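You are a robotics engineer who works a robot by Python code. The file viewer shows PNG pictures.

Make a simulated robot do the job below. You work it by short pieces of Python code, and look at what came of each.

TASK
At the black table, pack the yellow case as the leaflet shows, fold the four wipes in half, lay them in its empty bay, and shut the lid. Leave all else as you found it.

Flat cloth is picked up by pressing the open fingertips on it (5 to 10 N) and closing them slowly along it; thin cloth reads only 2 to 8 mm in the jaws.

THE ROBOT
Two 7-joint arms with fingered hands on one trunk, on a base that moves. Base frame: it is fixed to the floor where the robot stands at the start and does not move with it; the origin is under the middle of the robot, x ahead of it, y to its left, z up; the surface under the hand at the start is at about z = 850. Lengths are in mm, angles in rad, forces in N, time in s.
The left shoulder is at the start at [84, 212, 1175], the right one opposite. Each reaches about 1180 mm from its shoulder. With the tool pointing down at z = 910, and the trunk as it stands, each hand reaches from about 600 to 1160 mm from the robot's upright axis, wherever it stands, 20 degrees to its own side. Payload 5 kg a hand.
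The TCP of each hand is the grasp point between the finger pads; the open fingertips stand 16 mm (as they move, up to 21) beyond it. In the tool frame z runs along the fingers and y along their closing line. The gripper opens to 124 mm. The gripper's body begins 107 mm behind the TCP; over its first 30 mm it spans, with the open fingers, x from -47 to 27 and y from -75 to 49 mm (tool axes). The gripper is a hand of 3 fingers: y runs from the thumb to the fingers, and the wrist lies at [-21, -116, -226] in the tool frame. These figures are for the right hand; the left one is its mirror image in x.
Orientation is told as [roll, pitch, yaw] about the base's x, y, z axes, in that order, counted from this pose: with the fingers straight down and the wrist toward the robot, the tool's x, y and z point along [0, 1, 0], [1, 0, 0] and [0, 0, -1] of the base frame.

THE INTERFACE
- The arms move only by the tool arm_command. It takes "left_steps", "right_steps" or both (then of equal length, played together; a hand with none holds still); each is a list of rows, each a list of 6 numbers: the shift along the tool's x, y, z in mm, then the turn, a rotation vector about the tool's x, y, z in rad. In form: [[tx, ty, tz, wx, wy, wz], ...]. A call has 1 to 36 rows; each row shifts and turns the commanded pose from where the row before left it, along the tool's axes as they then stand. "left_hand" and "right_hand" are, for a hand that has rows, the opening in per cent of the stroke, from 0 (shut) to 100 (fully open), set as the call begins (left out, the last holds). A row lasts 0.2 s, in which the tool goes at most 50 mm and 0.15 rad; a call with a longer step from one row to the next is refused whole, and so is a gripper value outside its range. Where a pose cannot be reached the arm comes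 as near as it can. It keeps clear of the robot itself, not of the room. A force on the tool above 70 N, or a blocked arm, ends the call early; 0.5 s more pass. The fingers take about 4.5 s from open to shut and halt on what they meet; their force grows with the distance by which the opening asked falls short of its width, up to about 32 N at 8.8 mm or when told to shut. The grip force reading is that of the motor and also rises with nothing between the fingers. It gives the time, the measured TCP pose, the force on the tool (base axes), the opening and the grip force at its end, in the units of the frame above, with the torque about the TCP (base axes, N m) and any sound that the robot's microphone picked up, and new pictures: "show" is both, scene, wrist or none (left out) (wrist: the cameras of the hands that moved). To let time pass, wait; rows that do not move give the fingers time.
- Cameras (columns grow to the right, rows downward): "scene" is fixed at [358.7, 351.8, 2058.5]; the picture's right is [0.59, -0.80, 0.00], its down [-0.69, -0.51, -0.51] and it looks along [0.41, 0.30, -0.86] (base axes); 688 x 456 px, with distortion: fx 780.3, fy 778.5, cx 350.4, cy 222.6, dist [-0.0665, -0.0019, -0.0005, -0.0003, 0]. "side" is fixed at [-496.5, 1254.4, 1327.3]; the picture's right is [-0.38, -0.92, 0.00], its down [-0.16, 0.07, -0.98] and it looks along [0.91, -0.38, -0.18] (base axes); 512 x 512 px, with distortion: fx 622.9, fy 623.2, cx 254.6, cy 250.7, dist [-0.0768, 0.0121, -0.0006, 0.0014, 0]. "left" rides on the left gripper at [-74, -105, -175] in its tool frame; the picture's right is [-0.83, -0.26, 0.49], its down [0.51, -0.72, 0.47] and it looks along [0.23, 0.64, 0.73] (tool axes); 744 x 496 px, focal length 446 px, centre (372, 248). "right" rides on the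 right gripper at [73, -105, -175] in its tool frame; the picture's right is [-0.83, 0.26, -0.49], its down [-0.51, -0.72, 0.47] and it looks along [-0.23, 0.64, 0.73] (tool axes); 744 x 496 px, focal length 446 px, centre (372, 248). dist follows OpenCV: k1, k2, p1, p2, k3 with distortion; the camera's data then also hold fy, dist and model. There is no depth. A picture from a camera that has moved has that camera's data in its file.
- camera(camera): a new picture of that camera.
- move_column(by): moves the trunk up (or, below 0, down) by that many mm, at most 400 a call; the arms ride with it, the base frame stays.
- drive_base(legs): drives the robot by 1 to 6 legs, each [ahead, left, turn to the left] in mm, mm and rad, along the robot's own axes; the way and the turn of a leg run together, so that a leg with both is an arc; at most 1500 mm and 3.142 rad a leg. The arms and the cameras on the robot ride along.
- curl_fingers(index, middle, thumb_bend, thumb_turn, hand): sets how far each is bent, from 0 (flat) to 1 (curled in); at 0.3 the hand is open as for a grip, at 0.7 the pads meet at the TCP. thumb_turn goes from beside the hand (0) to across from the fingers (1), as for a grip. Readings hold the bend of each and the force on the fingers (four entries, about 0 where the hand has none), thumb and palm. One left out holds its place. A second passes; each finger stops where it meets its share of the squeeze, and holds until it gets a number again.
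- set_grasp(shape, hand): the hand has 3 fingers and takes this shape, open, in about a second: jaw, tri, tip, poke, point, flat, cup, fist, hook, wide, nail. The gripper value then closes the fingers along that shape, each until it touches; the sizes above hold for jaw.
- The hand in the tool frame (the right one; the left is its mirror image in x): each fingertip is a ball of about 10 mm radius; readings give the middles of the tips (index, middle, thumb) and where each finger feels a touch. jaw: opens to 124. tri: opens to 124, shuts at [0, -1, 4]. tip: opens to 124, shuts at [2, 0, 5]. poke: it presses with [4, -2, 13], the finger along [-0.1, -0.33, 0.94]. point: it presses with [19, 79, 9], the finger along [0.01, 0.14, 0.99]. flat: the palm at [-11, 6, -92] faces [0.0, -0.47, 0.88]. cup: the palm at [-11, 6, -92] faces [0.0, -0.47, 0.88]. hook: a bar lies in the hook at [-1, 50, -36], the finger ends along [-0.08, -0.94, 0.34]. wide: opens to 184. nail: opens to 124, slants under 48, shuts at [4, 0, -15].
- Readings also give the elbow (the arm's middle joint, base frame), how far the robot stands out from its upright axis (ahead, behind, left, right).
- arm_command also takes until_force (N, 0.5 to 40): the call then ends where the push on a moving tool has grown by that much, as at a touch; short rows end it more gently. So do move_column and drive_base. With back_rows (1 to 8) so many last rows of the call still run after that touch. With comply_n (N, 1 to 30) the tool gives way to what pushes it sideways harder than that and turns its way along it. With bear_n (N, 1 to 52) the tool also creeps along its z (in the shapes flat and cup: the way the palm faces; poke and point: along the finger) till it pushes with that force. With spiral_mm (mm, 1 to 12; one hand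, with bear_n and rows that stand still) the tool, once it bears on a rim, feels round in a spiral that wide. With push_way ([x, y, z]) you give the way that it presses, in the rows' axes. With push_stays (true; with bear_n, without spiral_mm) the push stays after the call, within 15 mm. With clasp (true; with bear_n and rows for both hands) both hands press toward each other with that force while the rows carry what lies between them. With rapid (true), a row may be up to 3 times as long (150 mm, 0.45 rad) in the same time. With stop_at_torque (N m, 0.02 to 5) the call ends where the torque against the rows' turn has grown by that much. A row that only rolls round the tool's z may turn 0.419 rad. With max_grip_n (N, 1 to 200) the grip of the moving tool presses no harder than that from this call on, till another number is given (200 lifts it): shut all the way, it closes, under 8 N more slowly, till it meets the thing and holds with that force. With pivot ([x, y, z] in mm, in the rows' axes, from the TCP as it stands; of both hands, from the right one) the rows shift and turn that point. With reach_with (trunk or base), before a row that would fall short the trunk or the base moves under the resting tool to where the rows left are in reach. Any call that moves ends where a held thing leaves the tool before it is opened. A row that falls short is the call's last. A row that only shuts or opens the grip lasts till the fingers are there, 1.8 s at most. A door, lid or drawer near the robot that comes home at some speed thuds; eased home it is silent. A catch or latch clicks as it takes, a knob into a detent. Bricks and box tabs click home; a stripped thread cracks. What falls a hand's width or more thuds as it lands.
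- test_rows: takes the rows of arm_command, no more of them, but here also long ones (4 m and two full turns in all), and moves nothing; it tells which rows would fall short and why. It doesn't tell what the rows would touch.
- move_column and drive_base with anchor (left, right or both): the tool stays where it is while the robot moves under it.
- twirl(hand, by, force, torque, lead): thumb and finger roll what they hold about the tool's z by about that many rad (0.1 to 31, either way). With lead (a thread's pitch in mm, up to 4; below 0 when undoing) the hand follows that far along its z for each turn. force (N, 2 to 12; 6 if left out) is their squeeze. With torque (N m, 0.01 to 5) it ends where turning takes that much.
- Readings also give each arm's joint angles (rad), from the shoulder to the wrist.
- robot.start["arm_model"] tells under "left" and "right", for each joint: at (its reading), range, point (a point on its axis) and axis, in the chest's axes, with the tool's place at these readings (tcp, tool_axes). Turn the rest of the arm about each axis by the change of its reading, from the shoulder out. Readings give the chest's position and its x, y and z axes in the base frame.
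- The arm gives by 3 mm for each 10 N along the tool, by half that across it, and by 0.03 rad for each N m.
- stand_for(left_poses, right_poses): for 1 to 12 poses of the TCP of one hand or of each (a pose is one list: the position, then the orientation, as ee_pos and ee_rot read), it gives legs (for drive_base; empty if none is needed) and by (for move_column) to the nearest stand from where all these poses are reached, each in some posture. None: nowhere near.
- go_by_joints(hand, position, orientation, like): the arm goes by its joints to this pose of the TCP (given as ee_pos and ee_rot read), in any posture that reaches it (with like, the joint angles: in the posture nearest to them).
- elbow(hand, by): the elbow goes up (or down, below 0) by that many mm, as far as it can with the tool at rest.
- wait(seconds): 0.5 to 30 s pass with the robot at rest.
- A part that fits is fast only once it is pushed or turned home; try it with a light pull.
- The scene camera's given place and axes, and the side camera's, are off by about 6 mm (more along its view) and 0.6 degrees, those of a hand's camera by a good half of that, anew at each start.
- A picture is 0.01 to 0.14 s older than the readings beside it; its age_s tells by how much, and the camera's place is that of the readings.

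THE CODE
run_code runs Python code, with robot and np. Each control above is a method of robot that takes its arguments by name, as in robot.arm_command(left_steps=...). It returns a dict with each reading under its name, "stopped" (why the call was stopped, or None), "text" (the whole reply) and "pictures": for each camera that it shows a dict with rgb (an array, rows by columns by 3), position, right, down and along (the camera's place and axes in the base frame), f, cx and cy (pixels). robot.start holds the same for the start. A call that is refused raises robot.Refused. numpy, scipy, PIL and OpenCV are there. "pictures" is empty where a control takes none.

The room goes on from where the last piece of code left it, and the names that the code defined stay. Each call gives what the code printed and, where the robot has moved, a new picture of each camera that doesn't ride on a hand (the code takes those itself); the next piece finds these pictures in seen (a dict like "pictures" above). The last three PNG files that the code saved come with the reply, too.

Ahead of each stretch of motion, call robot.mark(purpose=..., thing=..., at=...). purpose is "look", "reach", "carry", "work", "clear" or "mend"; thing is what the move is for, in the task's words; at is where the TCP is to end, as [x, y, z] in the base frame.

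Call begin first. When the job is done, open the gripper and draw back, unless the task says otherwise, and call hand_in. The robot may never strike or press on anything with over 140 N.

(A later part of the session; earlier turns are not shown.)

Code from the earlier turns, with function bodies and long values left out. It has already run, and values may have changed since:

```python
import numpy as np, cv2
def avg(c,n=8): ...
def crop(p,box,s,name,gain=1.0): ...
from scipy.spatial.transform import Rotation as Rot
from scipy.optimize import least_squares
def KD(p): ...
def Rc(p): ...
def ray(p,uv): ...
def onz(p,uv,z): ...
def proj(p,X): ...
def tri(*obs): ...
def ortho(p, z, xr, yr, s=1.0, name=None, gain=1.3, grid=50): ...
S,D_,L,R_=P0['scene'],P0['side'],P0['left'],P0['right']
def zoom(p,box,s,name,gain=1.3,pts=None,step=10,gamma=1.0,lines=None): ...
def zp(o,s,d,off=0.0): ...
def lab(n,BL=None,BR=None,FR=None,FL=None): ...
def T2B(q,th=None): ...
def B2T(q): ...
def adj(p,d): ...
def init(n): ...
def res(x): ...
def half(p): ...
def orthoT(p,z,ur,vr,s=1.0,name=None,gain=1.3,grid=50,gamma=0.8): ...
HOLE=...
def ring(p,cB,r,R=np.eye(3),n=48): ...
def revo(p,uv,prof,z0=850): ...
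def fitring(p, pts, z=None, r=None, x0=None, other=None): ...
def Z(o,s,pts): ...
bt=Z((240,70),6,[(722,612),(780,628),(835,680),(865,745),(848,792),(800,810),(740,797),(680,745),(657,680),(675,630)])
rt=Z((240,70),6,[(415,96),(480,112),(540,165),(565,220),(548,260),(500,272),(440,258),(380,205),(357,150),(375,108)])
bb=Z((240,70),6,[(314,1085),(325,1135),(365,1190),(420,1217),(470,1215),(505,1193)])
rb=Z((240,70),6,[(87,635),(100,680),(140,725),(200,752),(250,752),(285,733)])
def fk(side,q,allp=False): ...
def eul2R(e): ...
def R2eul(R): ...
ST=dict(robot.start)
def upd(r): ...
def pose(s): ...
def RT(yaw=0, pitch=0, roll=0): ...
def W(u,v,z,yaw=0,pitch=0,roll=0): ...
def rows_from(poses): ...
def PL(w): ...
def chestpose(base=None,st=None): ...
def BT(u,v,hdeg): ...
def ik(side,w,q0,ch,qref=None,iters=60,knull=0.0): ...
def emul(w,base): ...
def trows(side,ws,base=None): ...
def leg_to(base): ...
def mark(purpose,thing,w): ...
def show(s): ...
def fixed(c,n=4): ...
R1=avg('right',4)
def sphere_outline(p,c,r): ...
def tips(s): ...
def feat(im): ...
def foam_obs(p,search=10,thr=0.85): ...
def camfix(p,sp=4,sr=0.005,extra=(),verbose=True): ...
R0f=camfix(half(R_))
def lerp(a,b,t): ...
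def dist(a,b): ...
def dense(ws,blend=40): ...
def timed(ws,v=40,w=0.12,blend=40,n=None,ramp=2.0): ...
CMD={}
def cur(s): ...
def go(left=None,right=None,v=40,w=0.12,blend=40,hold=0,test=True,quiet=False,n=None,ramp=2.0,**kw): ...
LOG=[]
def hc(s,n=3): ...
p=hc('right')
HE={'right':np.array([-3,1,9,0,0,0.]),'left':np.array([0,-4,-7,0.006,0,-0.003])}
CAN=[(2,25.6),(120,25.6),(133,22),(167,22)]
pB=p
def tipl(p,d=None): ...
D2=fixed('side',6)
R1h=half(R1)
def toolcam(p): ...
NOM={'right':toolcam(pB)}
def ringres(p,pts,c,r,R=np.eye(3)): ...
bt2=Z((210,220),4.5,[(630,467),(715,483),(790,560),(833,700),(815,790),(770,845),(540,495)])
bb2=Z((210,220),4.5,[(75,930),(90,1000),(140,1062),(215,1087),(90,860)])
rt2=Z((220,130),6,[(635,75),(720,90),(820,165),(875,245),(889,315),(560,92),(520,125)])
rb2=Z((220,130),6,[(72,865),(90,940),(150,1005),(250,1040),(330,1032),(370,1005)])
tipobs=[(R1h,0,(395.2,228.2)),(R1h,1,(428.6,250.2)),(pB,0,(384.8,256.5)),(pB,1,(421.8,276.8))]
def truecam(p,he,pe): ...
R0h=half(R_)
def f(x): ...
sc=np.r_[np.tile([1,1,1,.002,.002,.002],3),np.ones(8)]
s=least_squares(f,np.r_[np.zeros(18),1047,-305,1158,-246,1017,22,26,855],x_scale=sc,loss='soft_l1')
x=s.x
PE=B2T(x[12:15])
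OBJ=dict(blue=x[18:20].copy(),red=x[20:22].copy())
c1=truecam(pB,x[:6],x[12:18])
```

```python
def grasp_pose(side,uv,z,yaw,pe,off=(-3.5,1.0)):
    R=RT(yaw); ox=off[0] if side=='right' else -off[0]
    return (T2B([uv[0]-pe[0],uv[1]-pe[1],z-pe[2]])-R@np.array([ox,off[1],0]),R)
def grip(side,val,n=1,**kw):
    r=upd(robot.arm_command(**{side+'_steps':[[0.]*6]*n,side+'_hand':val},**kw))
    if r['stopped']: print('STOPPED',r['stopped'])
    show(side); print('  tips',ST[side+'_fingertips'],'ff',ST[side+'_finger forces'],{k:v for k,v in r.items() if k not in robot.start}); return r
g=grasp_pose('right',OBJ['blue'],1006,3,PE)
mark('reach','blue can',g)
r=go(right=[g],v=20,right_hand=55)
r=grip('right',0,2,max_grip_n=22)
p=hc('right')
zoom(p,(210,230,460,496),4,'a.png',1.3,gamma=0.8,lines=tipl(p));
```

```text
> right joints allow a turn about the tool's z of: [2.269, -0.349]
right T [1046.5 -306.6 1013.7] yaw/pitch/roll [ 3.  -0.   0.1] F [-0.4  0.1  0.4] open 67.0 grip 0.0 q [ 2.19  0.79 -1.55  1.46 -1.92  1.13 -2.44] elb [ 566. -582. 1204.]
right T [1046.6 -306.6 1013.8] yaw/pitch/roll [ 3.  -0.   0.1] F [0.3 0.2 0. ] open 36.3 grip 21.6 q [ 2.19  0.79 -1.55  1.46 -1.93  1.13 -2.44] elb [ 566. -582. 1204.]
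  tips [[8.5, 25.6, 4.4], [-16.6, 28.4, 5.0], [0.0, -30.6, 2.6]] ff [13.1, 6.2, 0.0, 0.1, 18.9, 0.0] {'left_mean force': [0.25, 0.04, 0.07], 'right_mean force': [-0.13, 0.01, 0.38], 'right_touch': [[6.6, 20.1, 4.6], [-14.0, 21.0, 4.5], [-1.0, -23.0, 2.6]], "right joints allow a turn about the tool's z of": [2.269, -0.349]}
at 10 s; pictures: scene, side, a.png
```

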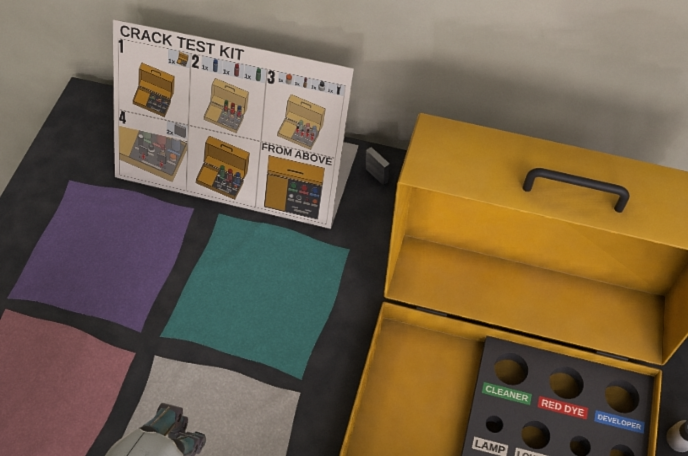

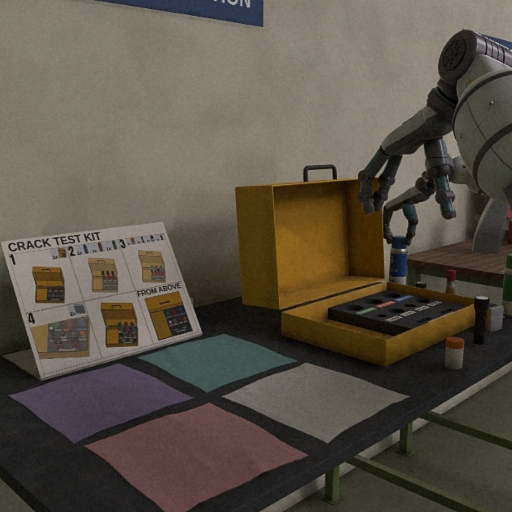

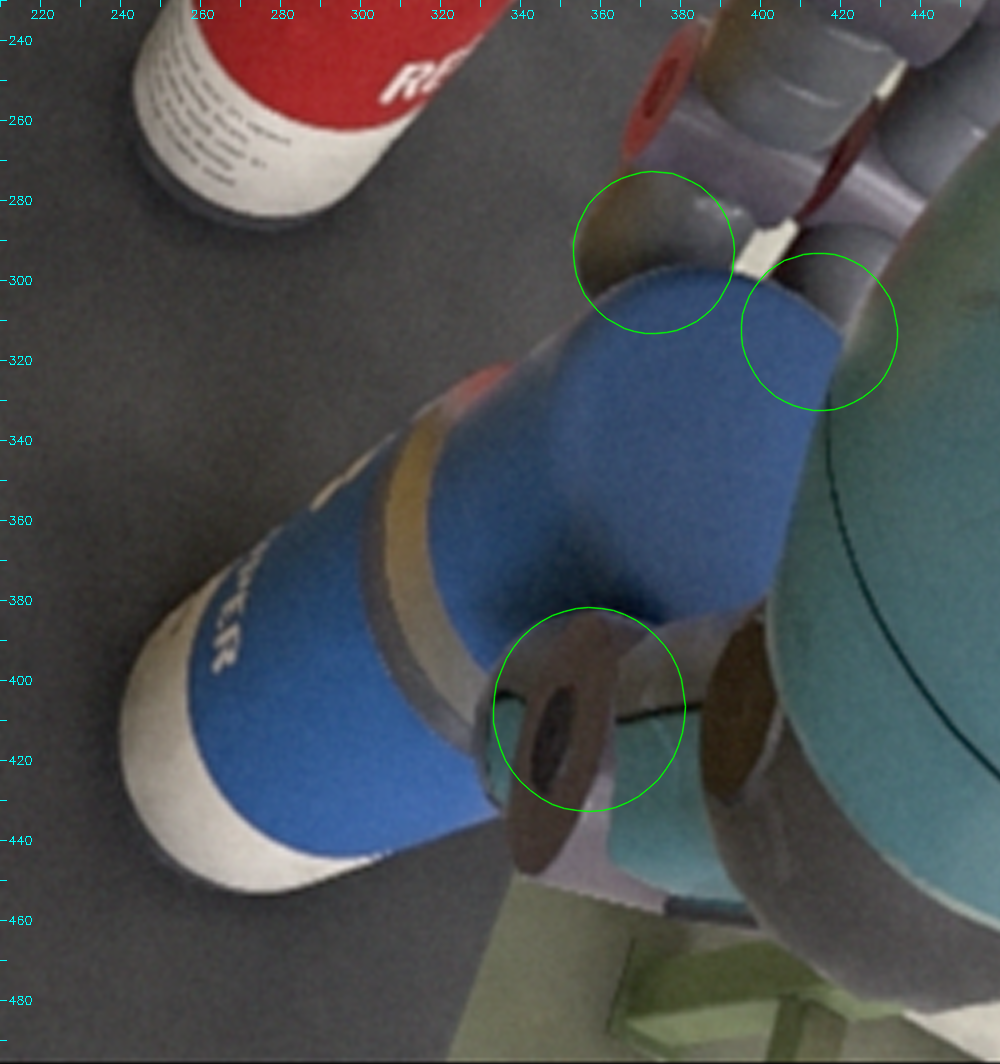

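```python
pG=p
h=grasp_pose('right',HOLE['blue'],888+9+156,12,PE,off=(-2.5,-0.5))
mark('carry','blue can',h)
hT=B2T(h[0])
r=go(right=[W(1046,-306,1105,3),W(925,-270,1108,8),W(930,hT[1],1105,12),h],blend=[45,70,30],v=40)
p=hc('right'); q=camfix(adj(p,HE['right']))
zoom(p,(0,100,500,496),2.8,'a.png',1.3,gamma=0.8,step=20,lines=[ring(q,T2B([*HOLE[k][:2],887.9]),HOLE[k][2]/2) for k in('blue','red')]);
```

```text
> right_touch: [[6.0, 20.4, 4.0], [-13.6, 21.4, 5.3], [-1.6, -22.6, 3.2]]
  > right joints allow a turn about the tool's z of: [5.585, -0.524]
right T [ 938.7 -109.2 1060.6] yaw/pitch/roll [12.1 -0.1 -0.1] F [-0.6 -0.1 -2.2] open 35.9 grip 22.4 q [ 2.27  0.66 -1.53  1.74 -1.94  1.28 -2.2 ] elb [ 603. -531. 1234.]
camfix ['cle', 'red', 'red', 'dev'] rms px 0.09 d cam [-6.1 -0.6  2.7] [ 0.05 -0.06 -0.  ] shift T [-0.4  4.8 -4.7]
at 12 s; pictures: scene, side, a.png
```

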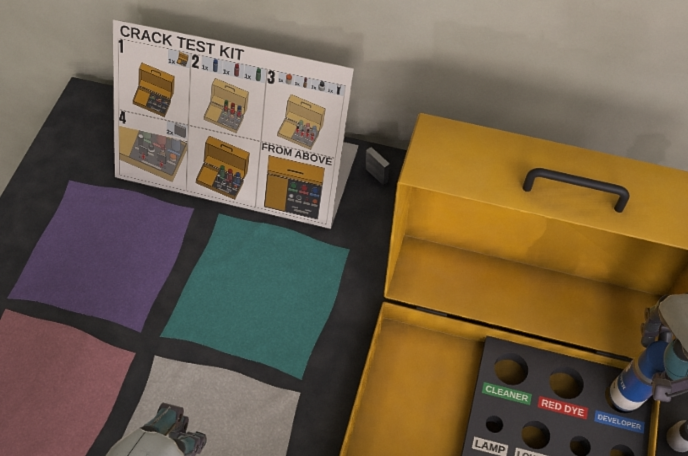

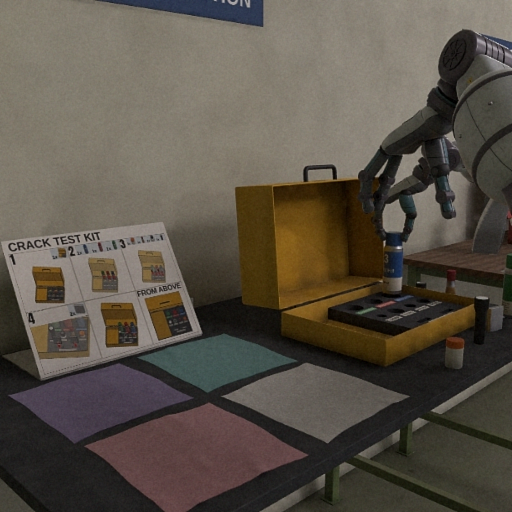

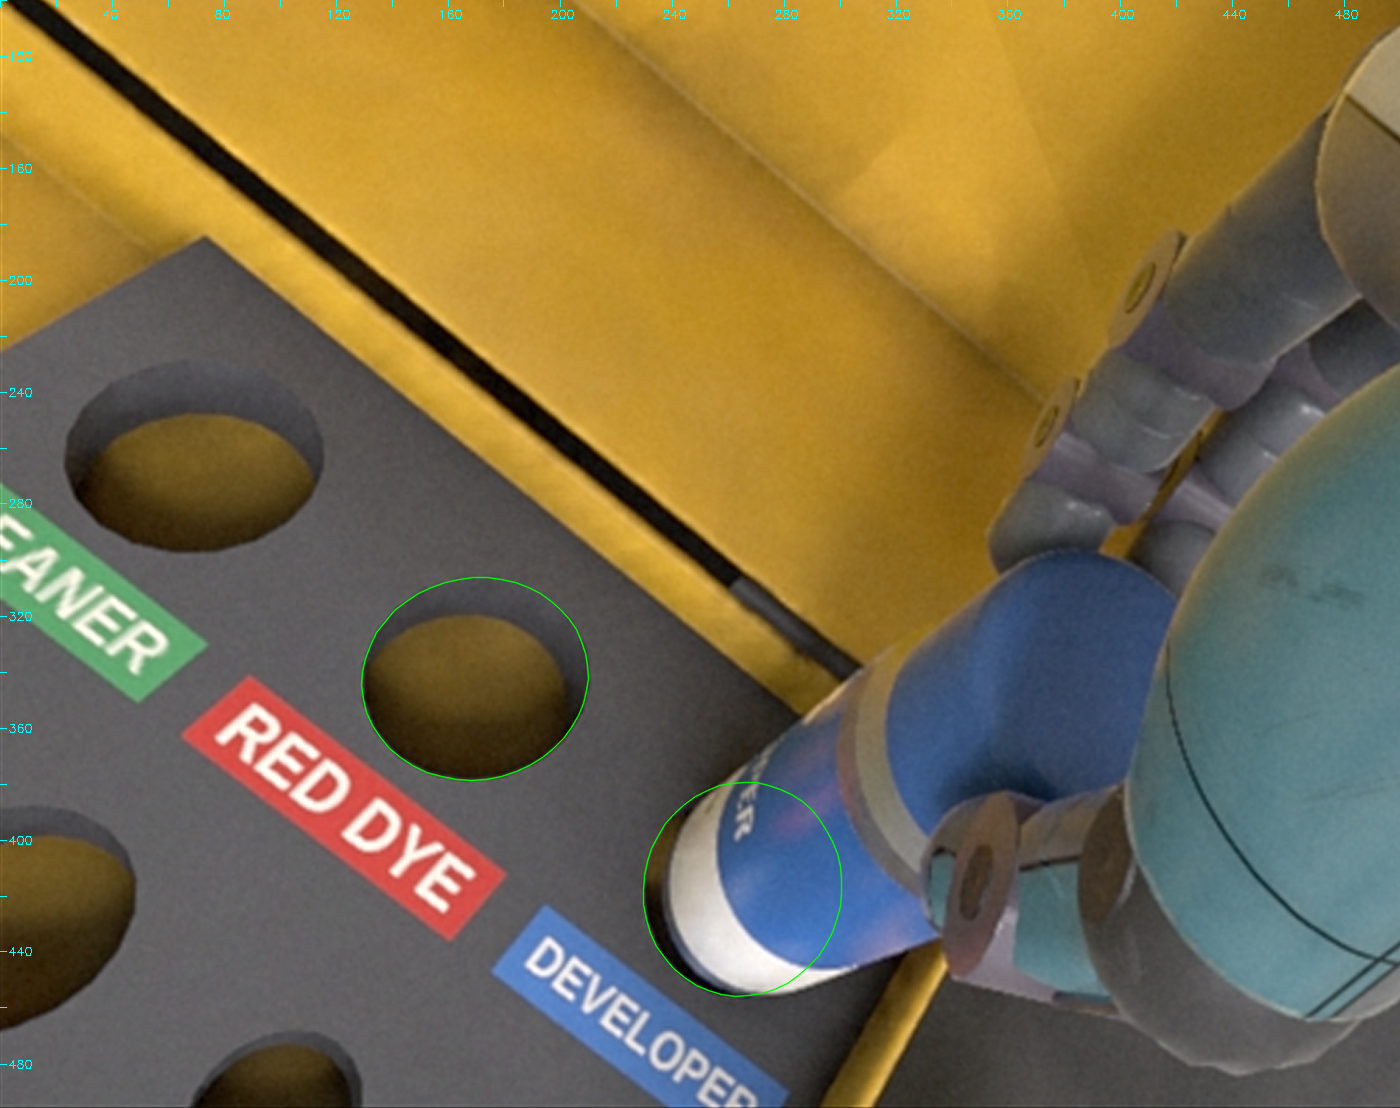

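```python
pH,qH=p,q
S2=fixed('scene',6); S2f=camfix(S2,sp=1,sr=0.001); D2=fixed('side',6)
pr=[(0,25.5),(6.5,26.1),(120,26.1),(166,22.7)]
z0=1060.6-4.7-156
zoom(q,(220,350,340,470),8,'a.png',1.3,gamma=0.7,lines=revo(q,HOLE['blue'],pr[:2],z0))
zoom(S2,(595,310,688,425),9,'b.png',1.3,gamma=0.7,lines=revo(S2,HOLE['blue'],pr,z0))
zoom(D2,(370,215,420,305),11,'c.png',1.3,gamma=0.7,lines=revo(D2,HOLE['blue'],pr,z0));
```

```text
camfix ['cle', 'cle', 'red', 'red', 'dev', 'dev', 'lam'] rms px 0.09 d cam [ 0.1 -0.   0.1] [ 0.  0. -0.] shift T [ 0.1 -0.  -0.1]
at 12 s; pictures: a.png, b.png, c.png
```

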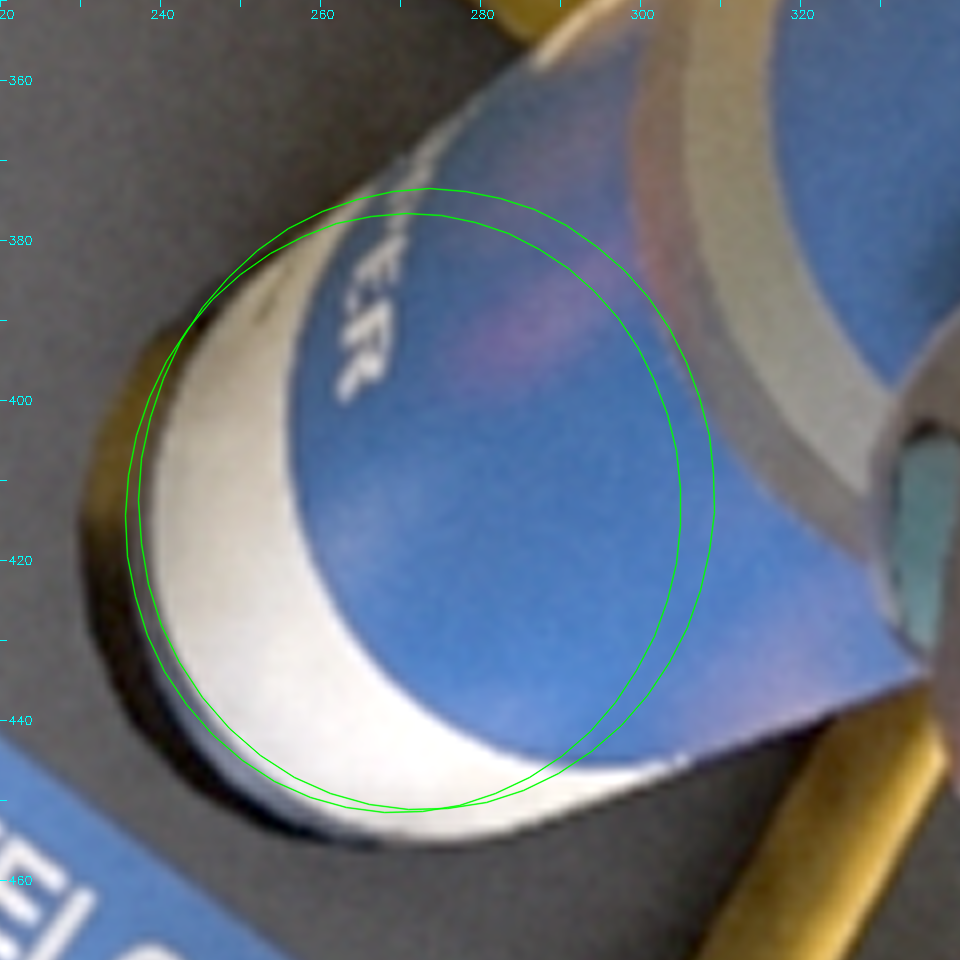

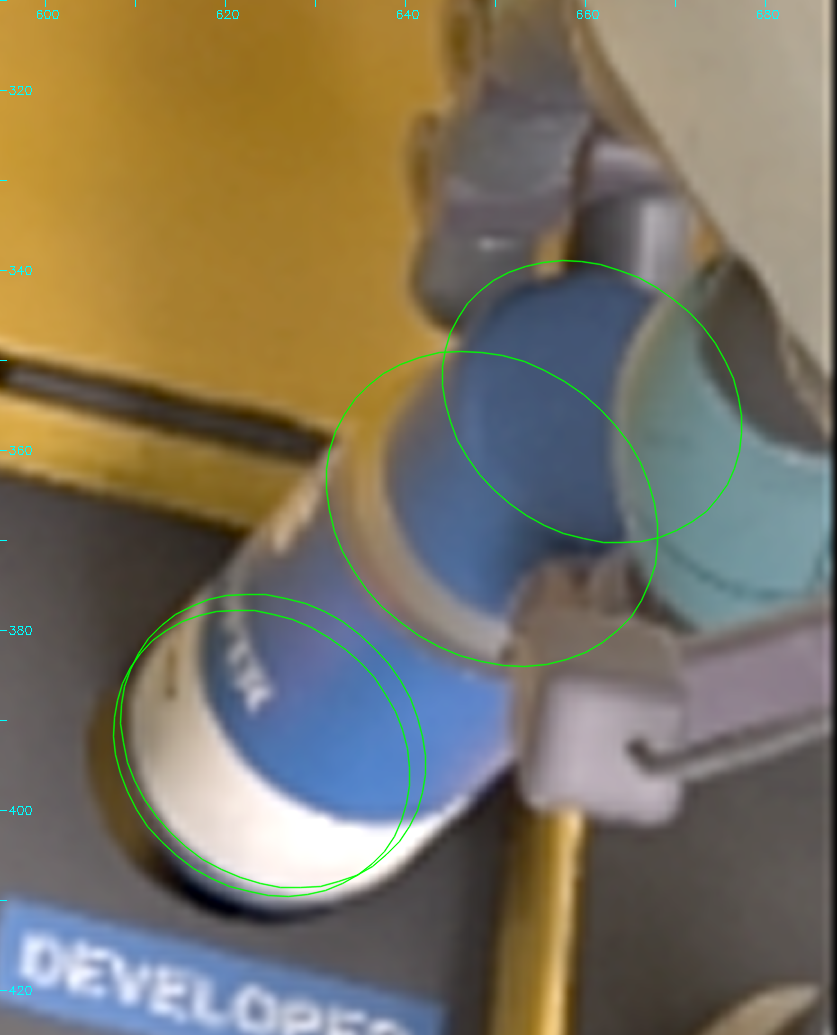

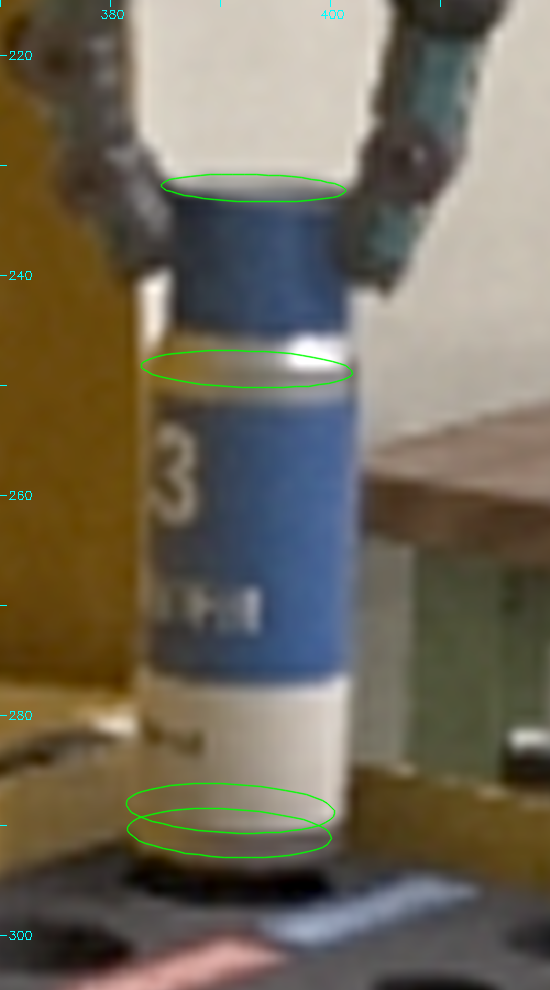

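```python
a1=Z((220,350),8,[(152,490),(160,580),(200,690),(270,780),(350,828),(430,841),(165,400),(200,325)])
a2=Z((595,310),9,[(128,720),(140,780),(180,845),(240,890),(300,902),(350,890),(140,660)])
def f(x):
    c=T2B(x[:3]); u=proj(D2,c)[0]
    lo=ring(D2,c,x[3])[:,1].max()
    return np.r_[ringres(q,a1,c,x[3])/0.5,ringres(S2,a2,c,x[3])/0.4,(u[0]-391.95)/0.4,(lo-291.0)/0.5,(x[3]-26)/0.5,(x[2]-z0-6.5)/3]
s=least_squares(f,[938,-106,906,26]);print(s.x,np.sqrt(np.mean(s.fun**2)))
for z in (903,906,909): print(z,fitring(q,a1,z),fitring(S2,a2,z))
```

```text
[ 938.31 -108.36  905.4    26.95] 1.1248503030411712
903 (array([ 941.33, -109.75,   29.  ]), np.float64(0.2873648743610886)) (array([ 938.68, -108.77,   26.9 ]), np.float64(0.6979201801639974))
906 (array([ 940.25, -109.24,   28.73]), np.float64(0.2846839357926676)) (array([ 937.44, -107.98,   26.83]), np.float64(0.6961101546249324))
909 (array([ 939.17, -108.74,   28.46]), np.float64(0.2820029968874316)) (array([ 936.2 , -107.18,   26.76]), np.float64(0.6943001279048033))
at 12 s; pictures: none, as the robot has not moved
```

```python
def edgefit(p,c,r,R=np.eye(3),arc=None,sign=0,rad=3.5,n=90,chan=None,minmag=6):
    # edge points near a projected ring; arc: mask by ring normal facing the camera
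    g=p['rgb'].astype(np.float32); g=g.mean(2) if chan is None else g@np.array(chan,np.float32)
    g=cv2.GaussianBlur(g,(0,0),0.6)
    a=np.linspace(0,2*np.pi,n,endpoint=False); nr=np.stack([np.cos(a),np.sin(a),0*a],1)@R.T
    Pw=c+r*nr; uv=proj(p,Pw); uv2=proj(p,Pw+nr*0.5); tg=np.roll(uv,-1,0)-np.roll(uv,1,0); nn=np.stack([tg[:,1],-tg[:,0]],1); nn/=np.linalg.norm(nn,axis=1)[:,None]; nn*=np.sign(((uv2-uv)*nn).sum(1))[:,None]
    dv=np.array(p['position'])-Pw; dv-=np.outer(dv@R[:,2],R[:,2]); face=(dv*nr).sum(1)/np.linalg.norm(dv,axis=1)
    ts=np.arange(-rad,rad+.01,0.25); out=[]
    for i in range(n):
        if arc is not None and not(arc[0]<=face[i]<=arc[1]): continue
        xs=uv[i]+ts[:,None]*nn[i]
        if xs.min()<1 or xs[:,0].max()>g.shape[1]-2 or xs[:,1].max()>g.shape[0]-2: continue
        from scipy.ndimage import map_coordinates
        v=map_coordinates(g,[xs[:,1],xs[:,0]],order=3,prefilter=False); d=np.gradient(v,ts); d=np.abs(d) if sign==0 else sign*d
        k=int(np.argmax(d))
        if 0<k<len(ts)-1 and d[k]>minmag:
            o=0.5*(d[k-1]-d[k+1])/(d[k-1]-2*d[k]+d[k+1]); out.append(uv[i]+(ts[k]+o*0.25)*nn[i])
    return out
c=T2B([936.5,-107.5,905.5])
e1=edgefit(q,c,26,arc=(0.15,1),sign=-1); e2=edgefit(S2,c,26,arc=(0.15,1),sign=-1,rad=2.5)
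for z in (903,906,909): print(z,fitring(q,e1,z),fitring(S2,e2,z),fitring(q,e1,z,26)[0][:2],fitring(S2,e2,z,26)[0][:2])
zoom(q,(220,350,340,470),8,'a.png',1.3,gamma=0.7,pts=e1)
zoom(S2,(595,360,660,425),12,'b.png',1.3,gamma=0.7,pts=e2)
for k in ('red','green'):
    e=edgefit(q,T2B([*HOLE[k][:2],887.9]),26.6,sign=1,minmag=3); print(k,len(e),fitring(q,e,887.9))
e=edgefit(q,T2B([*HOLE['blue'][:2],887.9]),26.6,sign=1,arc=(0.5,1)); print(fitring(q,e,887.9,26.6,x0=HOLE['blue'][:2]))
```

```text
903 (array([ 939.19, -108.99,   26.97]), np.float64(0.1153429624596285)) (array([ 938.68, -109.07,   26.46]), np.float64(0.7120197478331747)) [ 938.14 -108.48] [ 938.21 -108.76]
906 (array([ 938.13, -108.49,   26.72]), np.float64(0.1142668752351561)) (array([ 937.44, -108.27,   26.39]), np.float64(0.7101731551712227)) [ 937.35 -108.11] [ 937.04 -108.01]
909 (array([ 937.07, -107.99,   26.47]), np.float64(0.11319079588827208)) (array([ 936.2 , -107.47,   26.32]), np.float64(0.7083265625046451)) [ 936.56 -107.74] [ 935.87 -107.26]
red 72 (array([938.62, -18.31,  26.81]), np.float64(0.2811505911551677))
green 74 (array([938.65,  69.67,  26.85]), np.float64(0.3578330941296066))
(array([ 938.32, -106.22,   20.  ]), np.float64(0.34286768921591815))
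at 12 s; pictures: a.png, b.png
```

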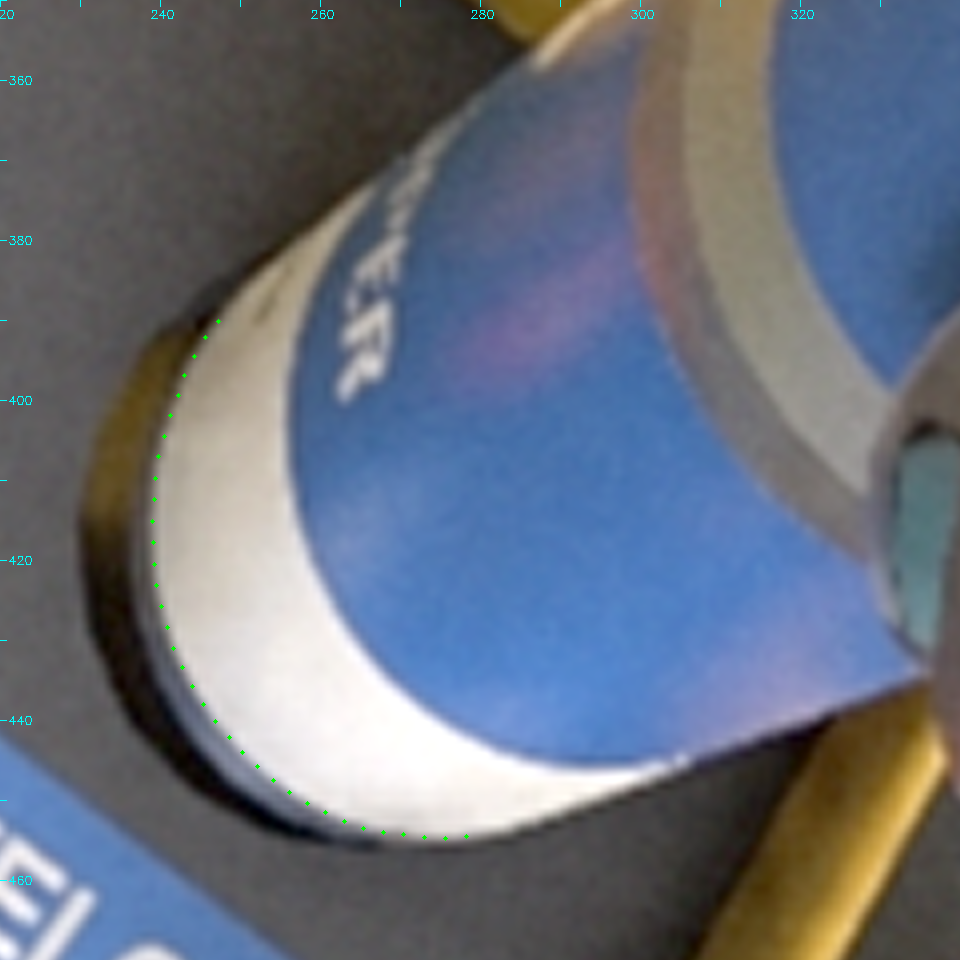

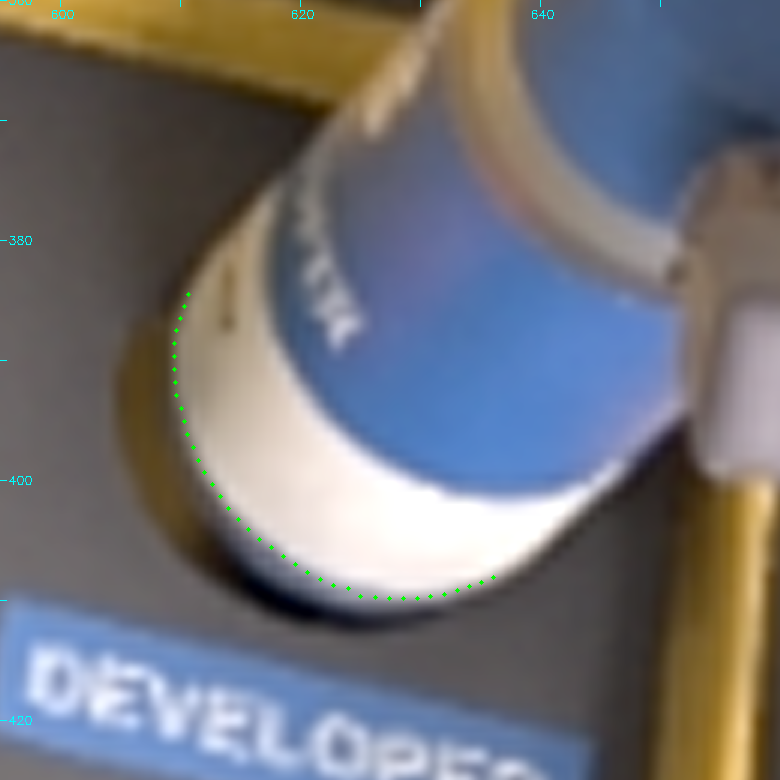

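```python
HOLE.update(green=(938.6,69.6,53.6),red=(938.6,-18.3,53.6),blue=(938.5,-106.2,53.6))
def sh(w,du=0,dv=0,dz=0): return (w[0]+T2B([du,dv,dz]),w[1])
c0=cur('right')
mark('carry','blue can',sh(c0,0.9,2,-46))
r=go(right=[sh(c0,0.9,2.0,-4),sh(c0,0.9,2.0,-50)],v=5,blend=2,until_force=8,ramp=1)
```

```text
STOPPED: stopped in row 11 (right hand): the force on the tool changed by as much as was asked; the commanded pose now lies on the row's line, as far along as the tool got
  > right_touch: [[6.2, 19.8, 4.8], [-12.7, 20.7, 5.1], [-1.3, -23.2, 3.0]]
  > right joints allow a turn about the tool's z of: [5.585, -0.524]
  > stopped in row 11 (right hand): the force on the tool changed by as much as was asked; the commanded pose now lies on the row's line, as far along as the tool got
right T [ 939.5 -106.1 1021.3] yaw/pitch/roll [12.1 -0.1 -0.1] F [ 0.1  0.1 -0.1] open 35.9 grip 21.7 q [ 2.23  0.66 -1.56  1.76 -2.    1.24 -2.17] elb [ 604. -530. 1219.]
at 15 s; pictures: scene, side
```

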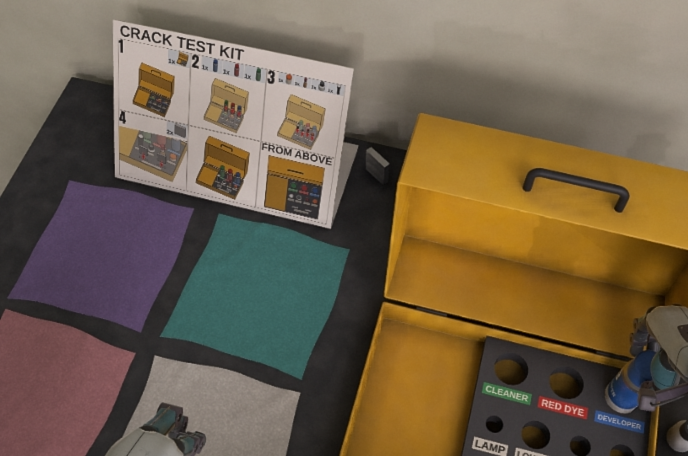

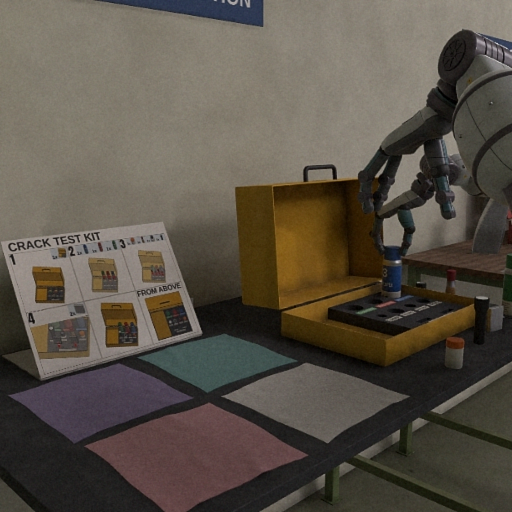

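```python
c0=cur('right'); cT=B2T(c0[0])
mark('clear','blue can',sh(c0,0,0,45))
r=grip('right',52,1)
g=grasp_pose('right',OBJ['red'],1006,13,PE); gT=B2T(g[0]); print(gT)
ws=[sh(c0,0,0,55),W(920,-150,1085,10),W(935,-290,1085,8),W(1100,-275,1072,12),sh(g,0,0,42)]
print(trows('right',ws+[g,sh(g,0,0,90)]))
mark('reach','red can',g)
r=go(right=ws,blend=[20,50,70,50],right_hand=60)
p=hc('right'); q=truecam(p,HE['right'],np.r_[T2B(PE),0,0,0])
zoom(p,(0,100,500,496),2.8,'a.png',1.3,gamma=0.8,step=20,lines=revo(q,OBJ['red'],[(6.5,26.1),(166,22.7)]));
```

```text
right T [ 939.7 -106.5 1020.3] yaw/pitch/roll [12.1 -0.1 -0.1] F [-0.1 -0.1  0.3] open 63.3 grip 0.1 q [ 2.23  0.66 -1.56  1.76 -2.    1.24 -2.16] elb [ 604. -530. 1218.]
  tips [[9.4, 40.7, 5.2], [-16.2, 41.7, 4.4], [-0.8, -43.3, 3.3]] ff [0.0, 0.0, 0.1, 0.0, 0.1, 0.1] {'left_mean force': [-0.01, 0.06, 0.16], 'right_mean force': [-0.07, 0.04, 0.4], "right joints allow a turn about the tool's z of": [5.585, -0.524]}
[1156.07 -247.31 1014.12]
every row is in reach
  > right joints allow a turn about the tool's z of: [1.571, 0.0]
right T [1155.8 -248.4 1056.9] yaw/pitch/roll [12.7  0.2  0.1] F [-0.5  0.4  0.3] open 72.2 grip 0.1 q [ 2.21  0.49 -1.48  0.95 -1.75  1.09 -2.86] elb [ 642. -461. 1217.]
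at 20 s; pictures: scene, side, a.png
```

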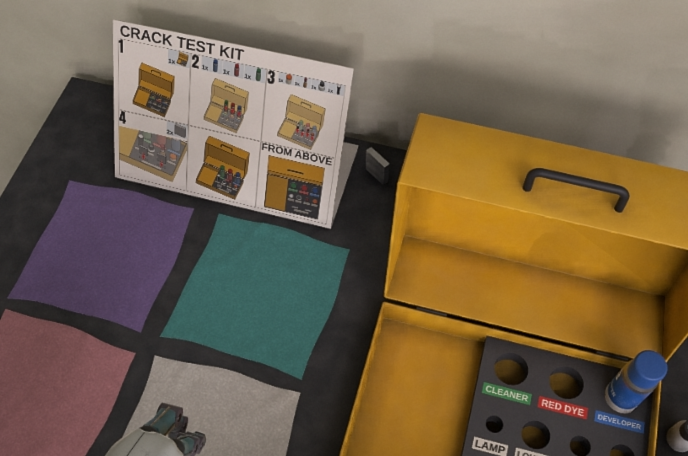

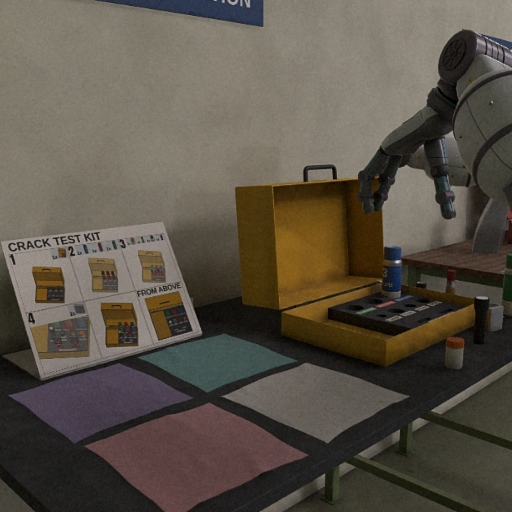

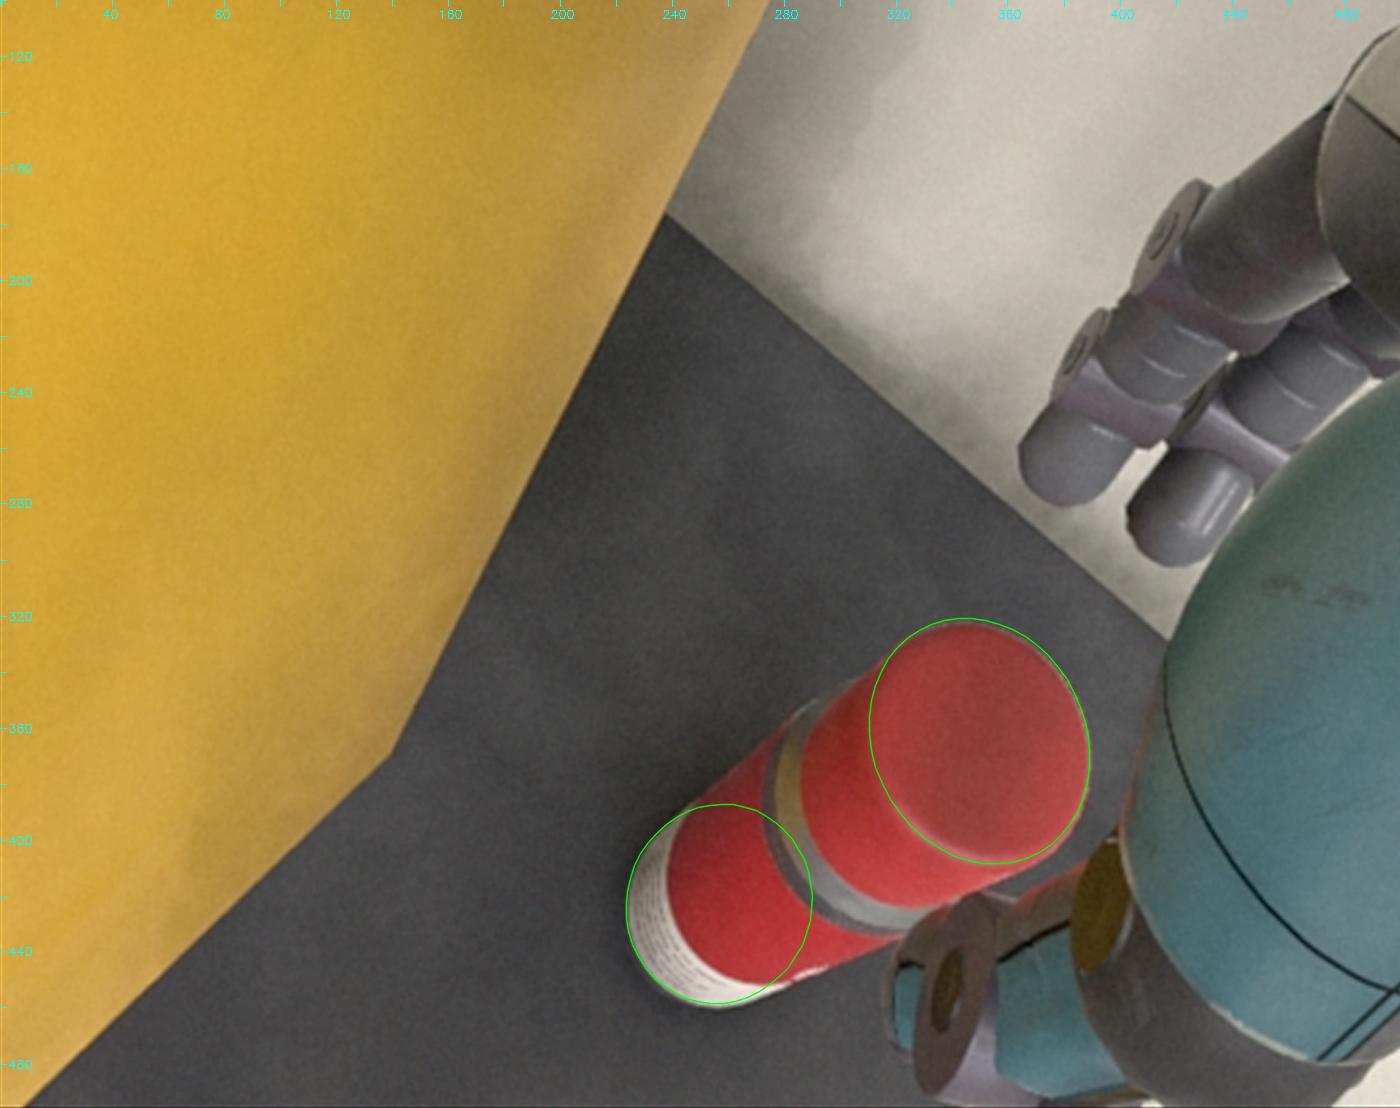

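```python
g=sh(g,-0.6,-0.3,0)
r=go(right=[g],v=20,right_hand=55)
r=grip('right',0,2,max_grip_n=22)
h=W(939.5,-106.4+87.9,1060,10); hT=B2T(h[0])
ws=[sh(g,-3,-3,60),W(1040,-275,1135,8),W(905,-255,1140,6),W(845,-140,1135,6),W(850,-40,1115,8),W(hT[0],hT[1],1090,10),h]
print(trows('right',ws))
mark('carry','red can',h)
if ST['right_opening']>30:
    r=go(right=ws,blend=[30,60,60,50,40,20],v=42)
p=hc('right'); q=camfix(adj(p,HE['right']))
S2=fixed('scene',4)
def can_off(q,key,z):
    c=T2B([*HOLE[key][:2],z])
    for it in range(2):
        e1=edgefit(q,c,26,arc=(0.15,1),sign=-1,rad=5 if it==0 else 3); a=fitring(q,e1,z,26,x0=HOLE[key][:2]); c=T2B([*a[0][:2],z])
    e2=edgefit(S2,c,26,arc=(0.15,1),sign=-1,rad=2.5)
    print('hand',a,len(e1),'scene',fitring(S2,e2,z,26,x0=HOLE[key][:2]) if len(e2)>5 else None,'hole',HOLE[key]); return a[0][:2],e1
zc=B2T(q['position']-adj(p,HE['right'])['position'])[2]+ST['right_ee_pos'][2]-156+6.5; print(zc)
cc,e1=can_off(q,'red',zc)
zoom(q,(180,280,440,496),4.5,'a.png',1.3,gamma=0.7,pts=e1,lines=[ring(q,T2B([*HOLE['red'][:2],887.9]),26.8)]);
```

```text
> right joints allow a turn about the tool's z of: [1.571, 0.0]
right T [1155.1 -248.3 1014. ] yaw/pitch/roll [12.7  0.3  0. ] F [-0.1  0.1  0.2] open 67.7 grip 0.2 q [ 2.16  0.51 -1.49  0.98 -1.78  1.04 -2.84] elb [ 640. -468. 1196.]
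right T [1155.4 -248.1 1014.2] yaw/pitch/roll [12.7  0.3  0. ] F [0.2 0.3 0.4] open 38.5 grip 16.0 q [ 2.16  0.51 -1.49  0.98 -1.78  1.04 -2.84] elb [ 640. -468. 1196.]
  tips [[7.8, 26.5, 4.7], [-15.8, 26.6, 4.1], [-0.4, -30.8, 3.1]] ff [9.4, 4.3, 0.1, 0.0, 13.3, 0.0] {'left_mean force': [0.16, -0.09, 0.15], 'right_mean force': [0.12, 0.25, 0.38], 'right_touch': [[6.6, 20.3, 4.3], [-13.4, 19.9, 4.5], [-1.2, -22.5, 3.0]], "right joints allow a turn about the tool's z of": [1.571, 0.0]}
every row is in reach
STOPPED: stopped in row 8 (right hand): the held thing left the tool; the commanded pose is now the measured one
  > right joints allow a turn about the tool's z of: [2.618, -0.349]
  > heard: thud
  > stopped in row 8 (right hand): the held thing left the tool; the commanded pose is now the measured one
right T [ 956.8 -261.5 1137.7] yaw/pitch/roll [6.9 0.4 0. ] F [-0.   0.2  0. ] open 8.9 grip 0.0 q [ 2.35  0.85 -1.49  1.69 -1.83  1.32 -2.38] elb [ 540. -602. 1256.]
few matches 1
Traceback (most recent call last):
  File "code28", line 19, in <module>
    zc=B2T(q['position']-adj(p,HE['right'])['position'])[2]+ST['right_ee_pos'][2]-156+6.5; print(zc)
           ~^^^^^^^^^^^^
TypeError: 'NoneType' object is not subscriptable
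at 25 s; pictures: scene, side
```

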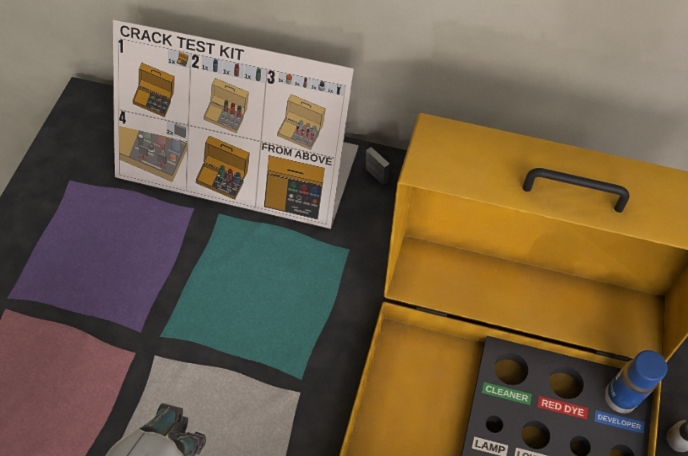

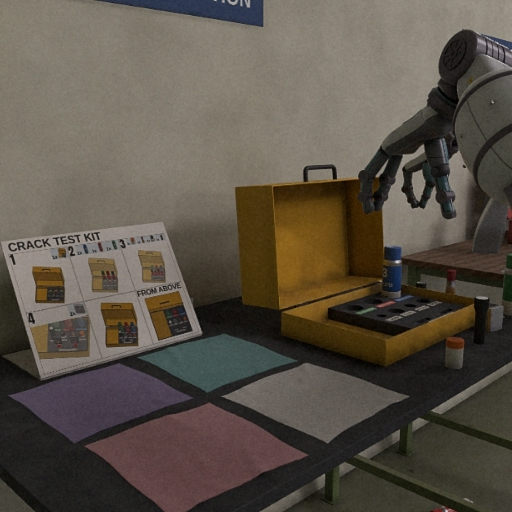

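```python
print(r['text'])
D2=fixed('side',6); p=hc('right')
zoom(D2,(380,420,512,512),8,'a.png',1.5,gamma=0.8)
zoom(p,(0,0,744,496),1.8,'b.png',1.2,gamma=0.8,step=20)
zoom(D2,(370,140,512,380),5,'c.png',1.5,gamma=0.8);
```

```text
time_s: 25.0
left_ee_pos: [366.7, 607.3, 1207.1]
left_ee_rot: [0.004, 0.007, 0.386]
left_ft_force: [0.2, 0.0, 0.2]
left_wrist_torque: [-0.01, 0.04, 0.0]
left_opening: 123.6
left_gripper_force: 0.2
left_shape: jaw
left_bend: [0.3, 0.3, 0.3, 0.97]
left_finger forces: [0.0, 0.1, 0.0, 0.0, 0.0, 0.0]
left_fingertips: [[-8.3, 71.2, 3.9], [16.1, 71.3, 4.2], [-0.2, -71.7, 1.8]]
left_joint angles: [-0.173, 1.403, 1.525, 2.244, 1.642, -1.721, 0.513]
left_elbow: [-75.2, 649.1, 1142.1]
right_ee_pos: [986.1, 107.4, 1137.7]
right_ee_rot: [0.0, -0.007, 0.496]
right_ft_force: [-0.1, 0.2, 0.0]
right_wrist_torque: [-0.03, -0.02, -0.02]
right_opening: 8.9
right_gripper_force: 0.0
right_shape: jaw
right_bend: [0.68, 0.67, 0.66, 1.0]
right_finger forces: [0.0, 0.0, 0.0, 0.1, 0.0, 0.0]
right_fingertips: [[8.2, 11.7, 4.8], [-16.4, 15.2, 5.0], [0.2, -15.7, 4.1]]
right_joint angles: [2.346, 0.848, -1.491, 1.686, -1.833, 1.316, -2.384]
right_elbow: [722.9, -362.8, 1256.1]
right joints allow a turn about the tool's z of: [2.618, -0.349]
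trunk travel left (down, up): [-370.0, 193.0]
robot x, y, heading: [131.4, -13.8, 0.382]
stands out: [900.0, 280.0, 770.0, 630.0]
chest position: [193.8, 13.5, 1186.9]
chest axes: [[0.7908, 0.3187, -0.5226], [-0.3739, 0.9275, -0.0002], [0.4846, 0.1955, 0.8526]]
heard: thud
stopped in row 8 (right hand): the held thing left the tool; the commanded pose is now the measured one
at 25 s; pictures: a.png, b.png, c.png
```

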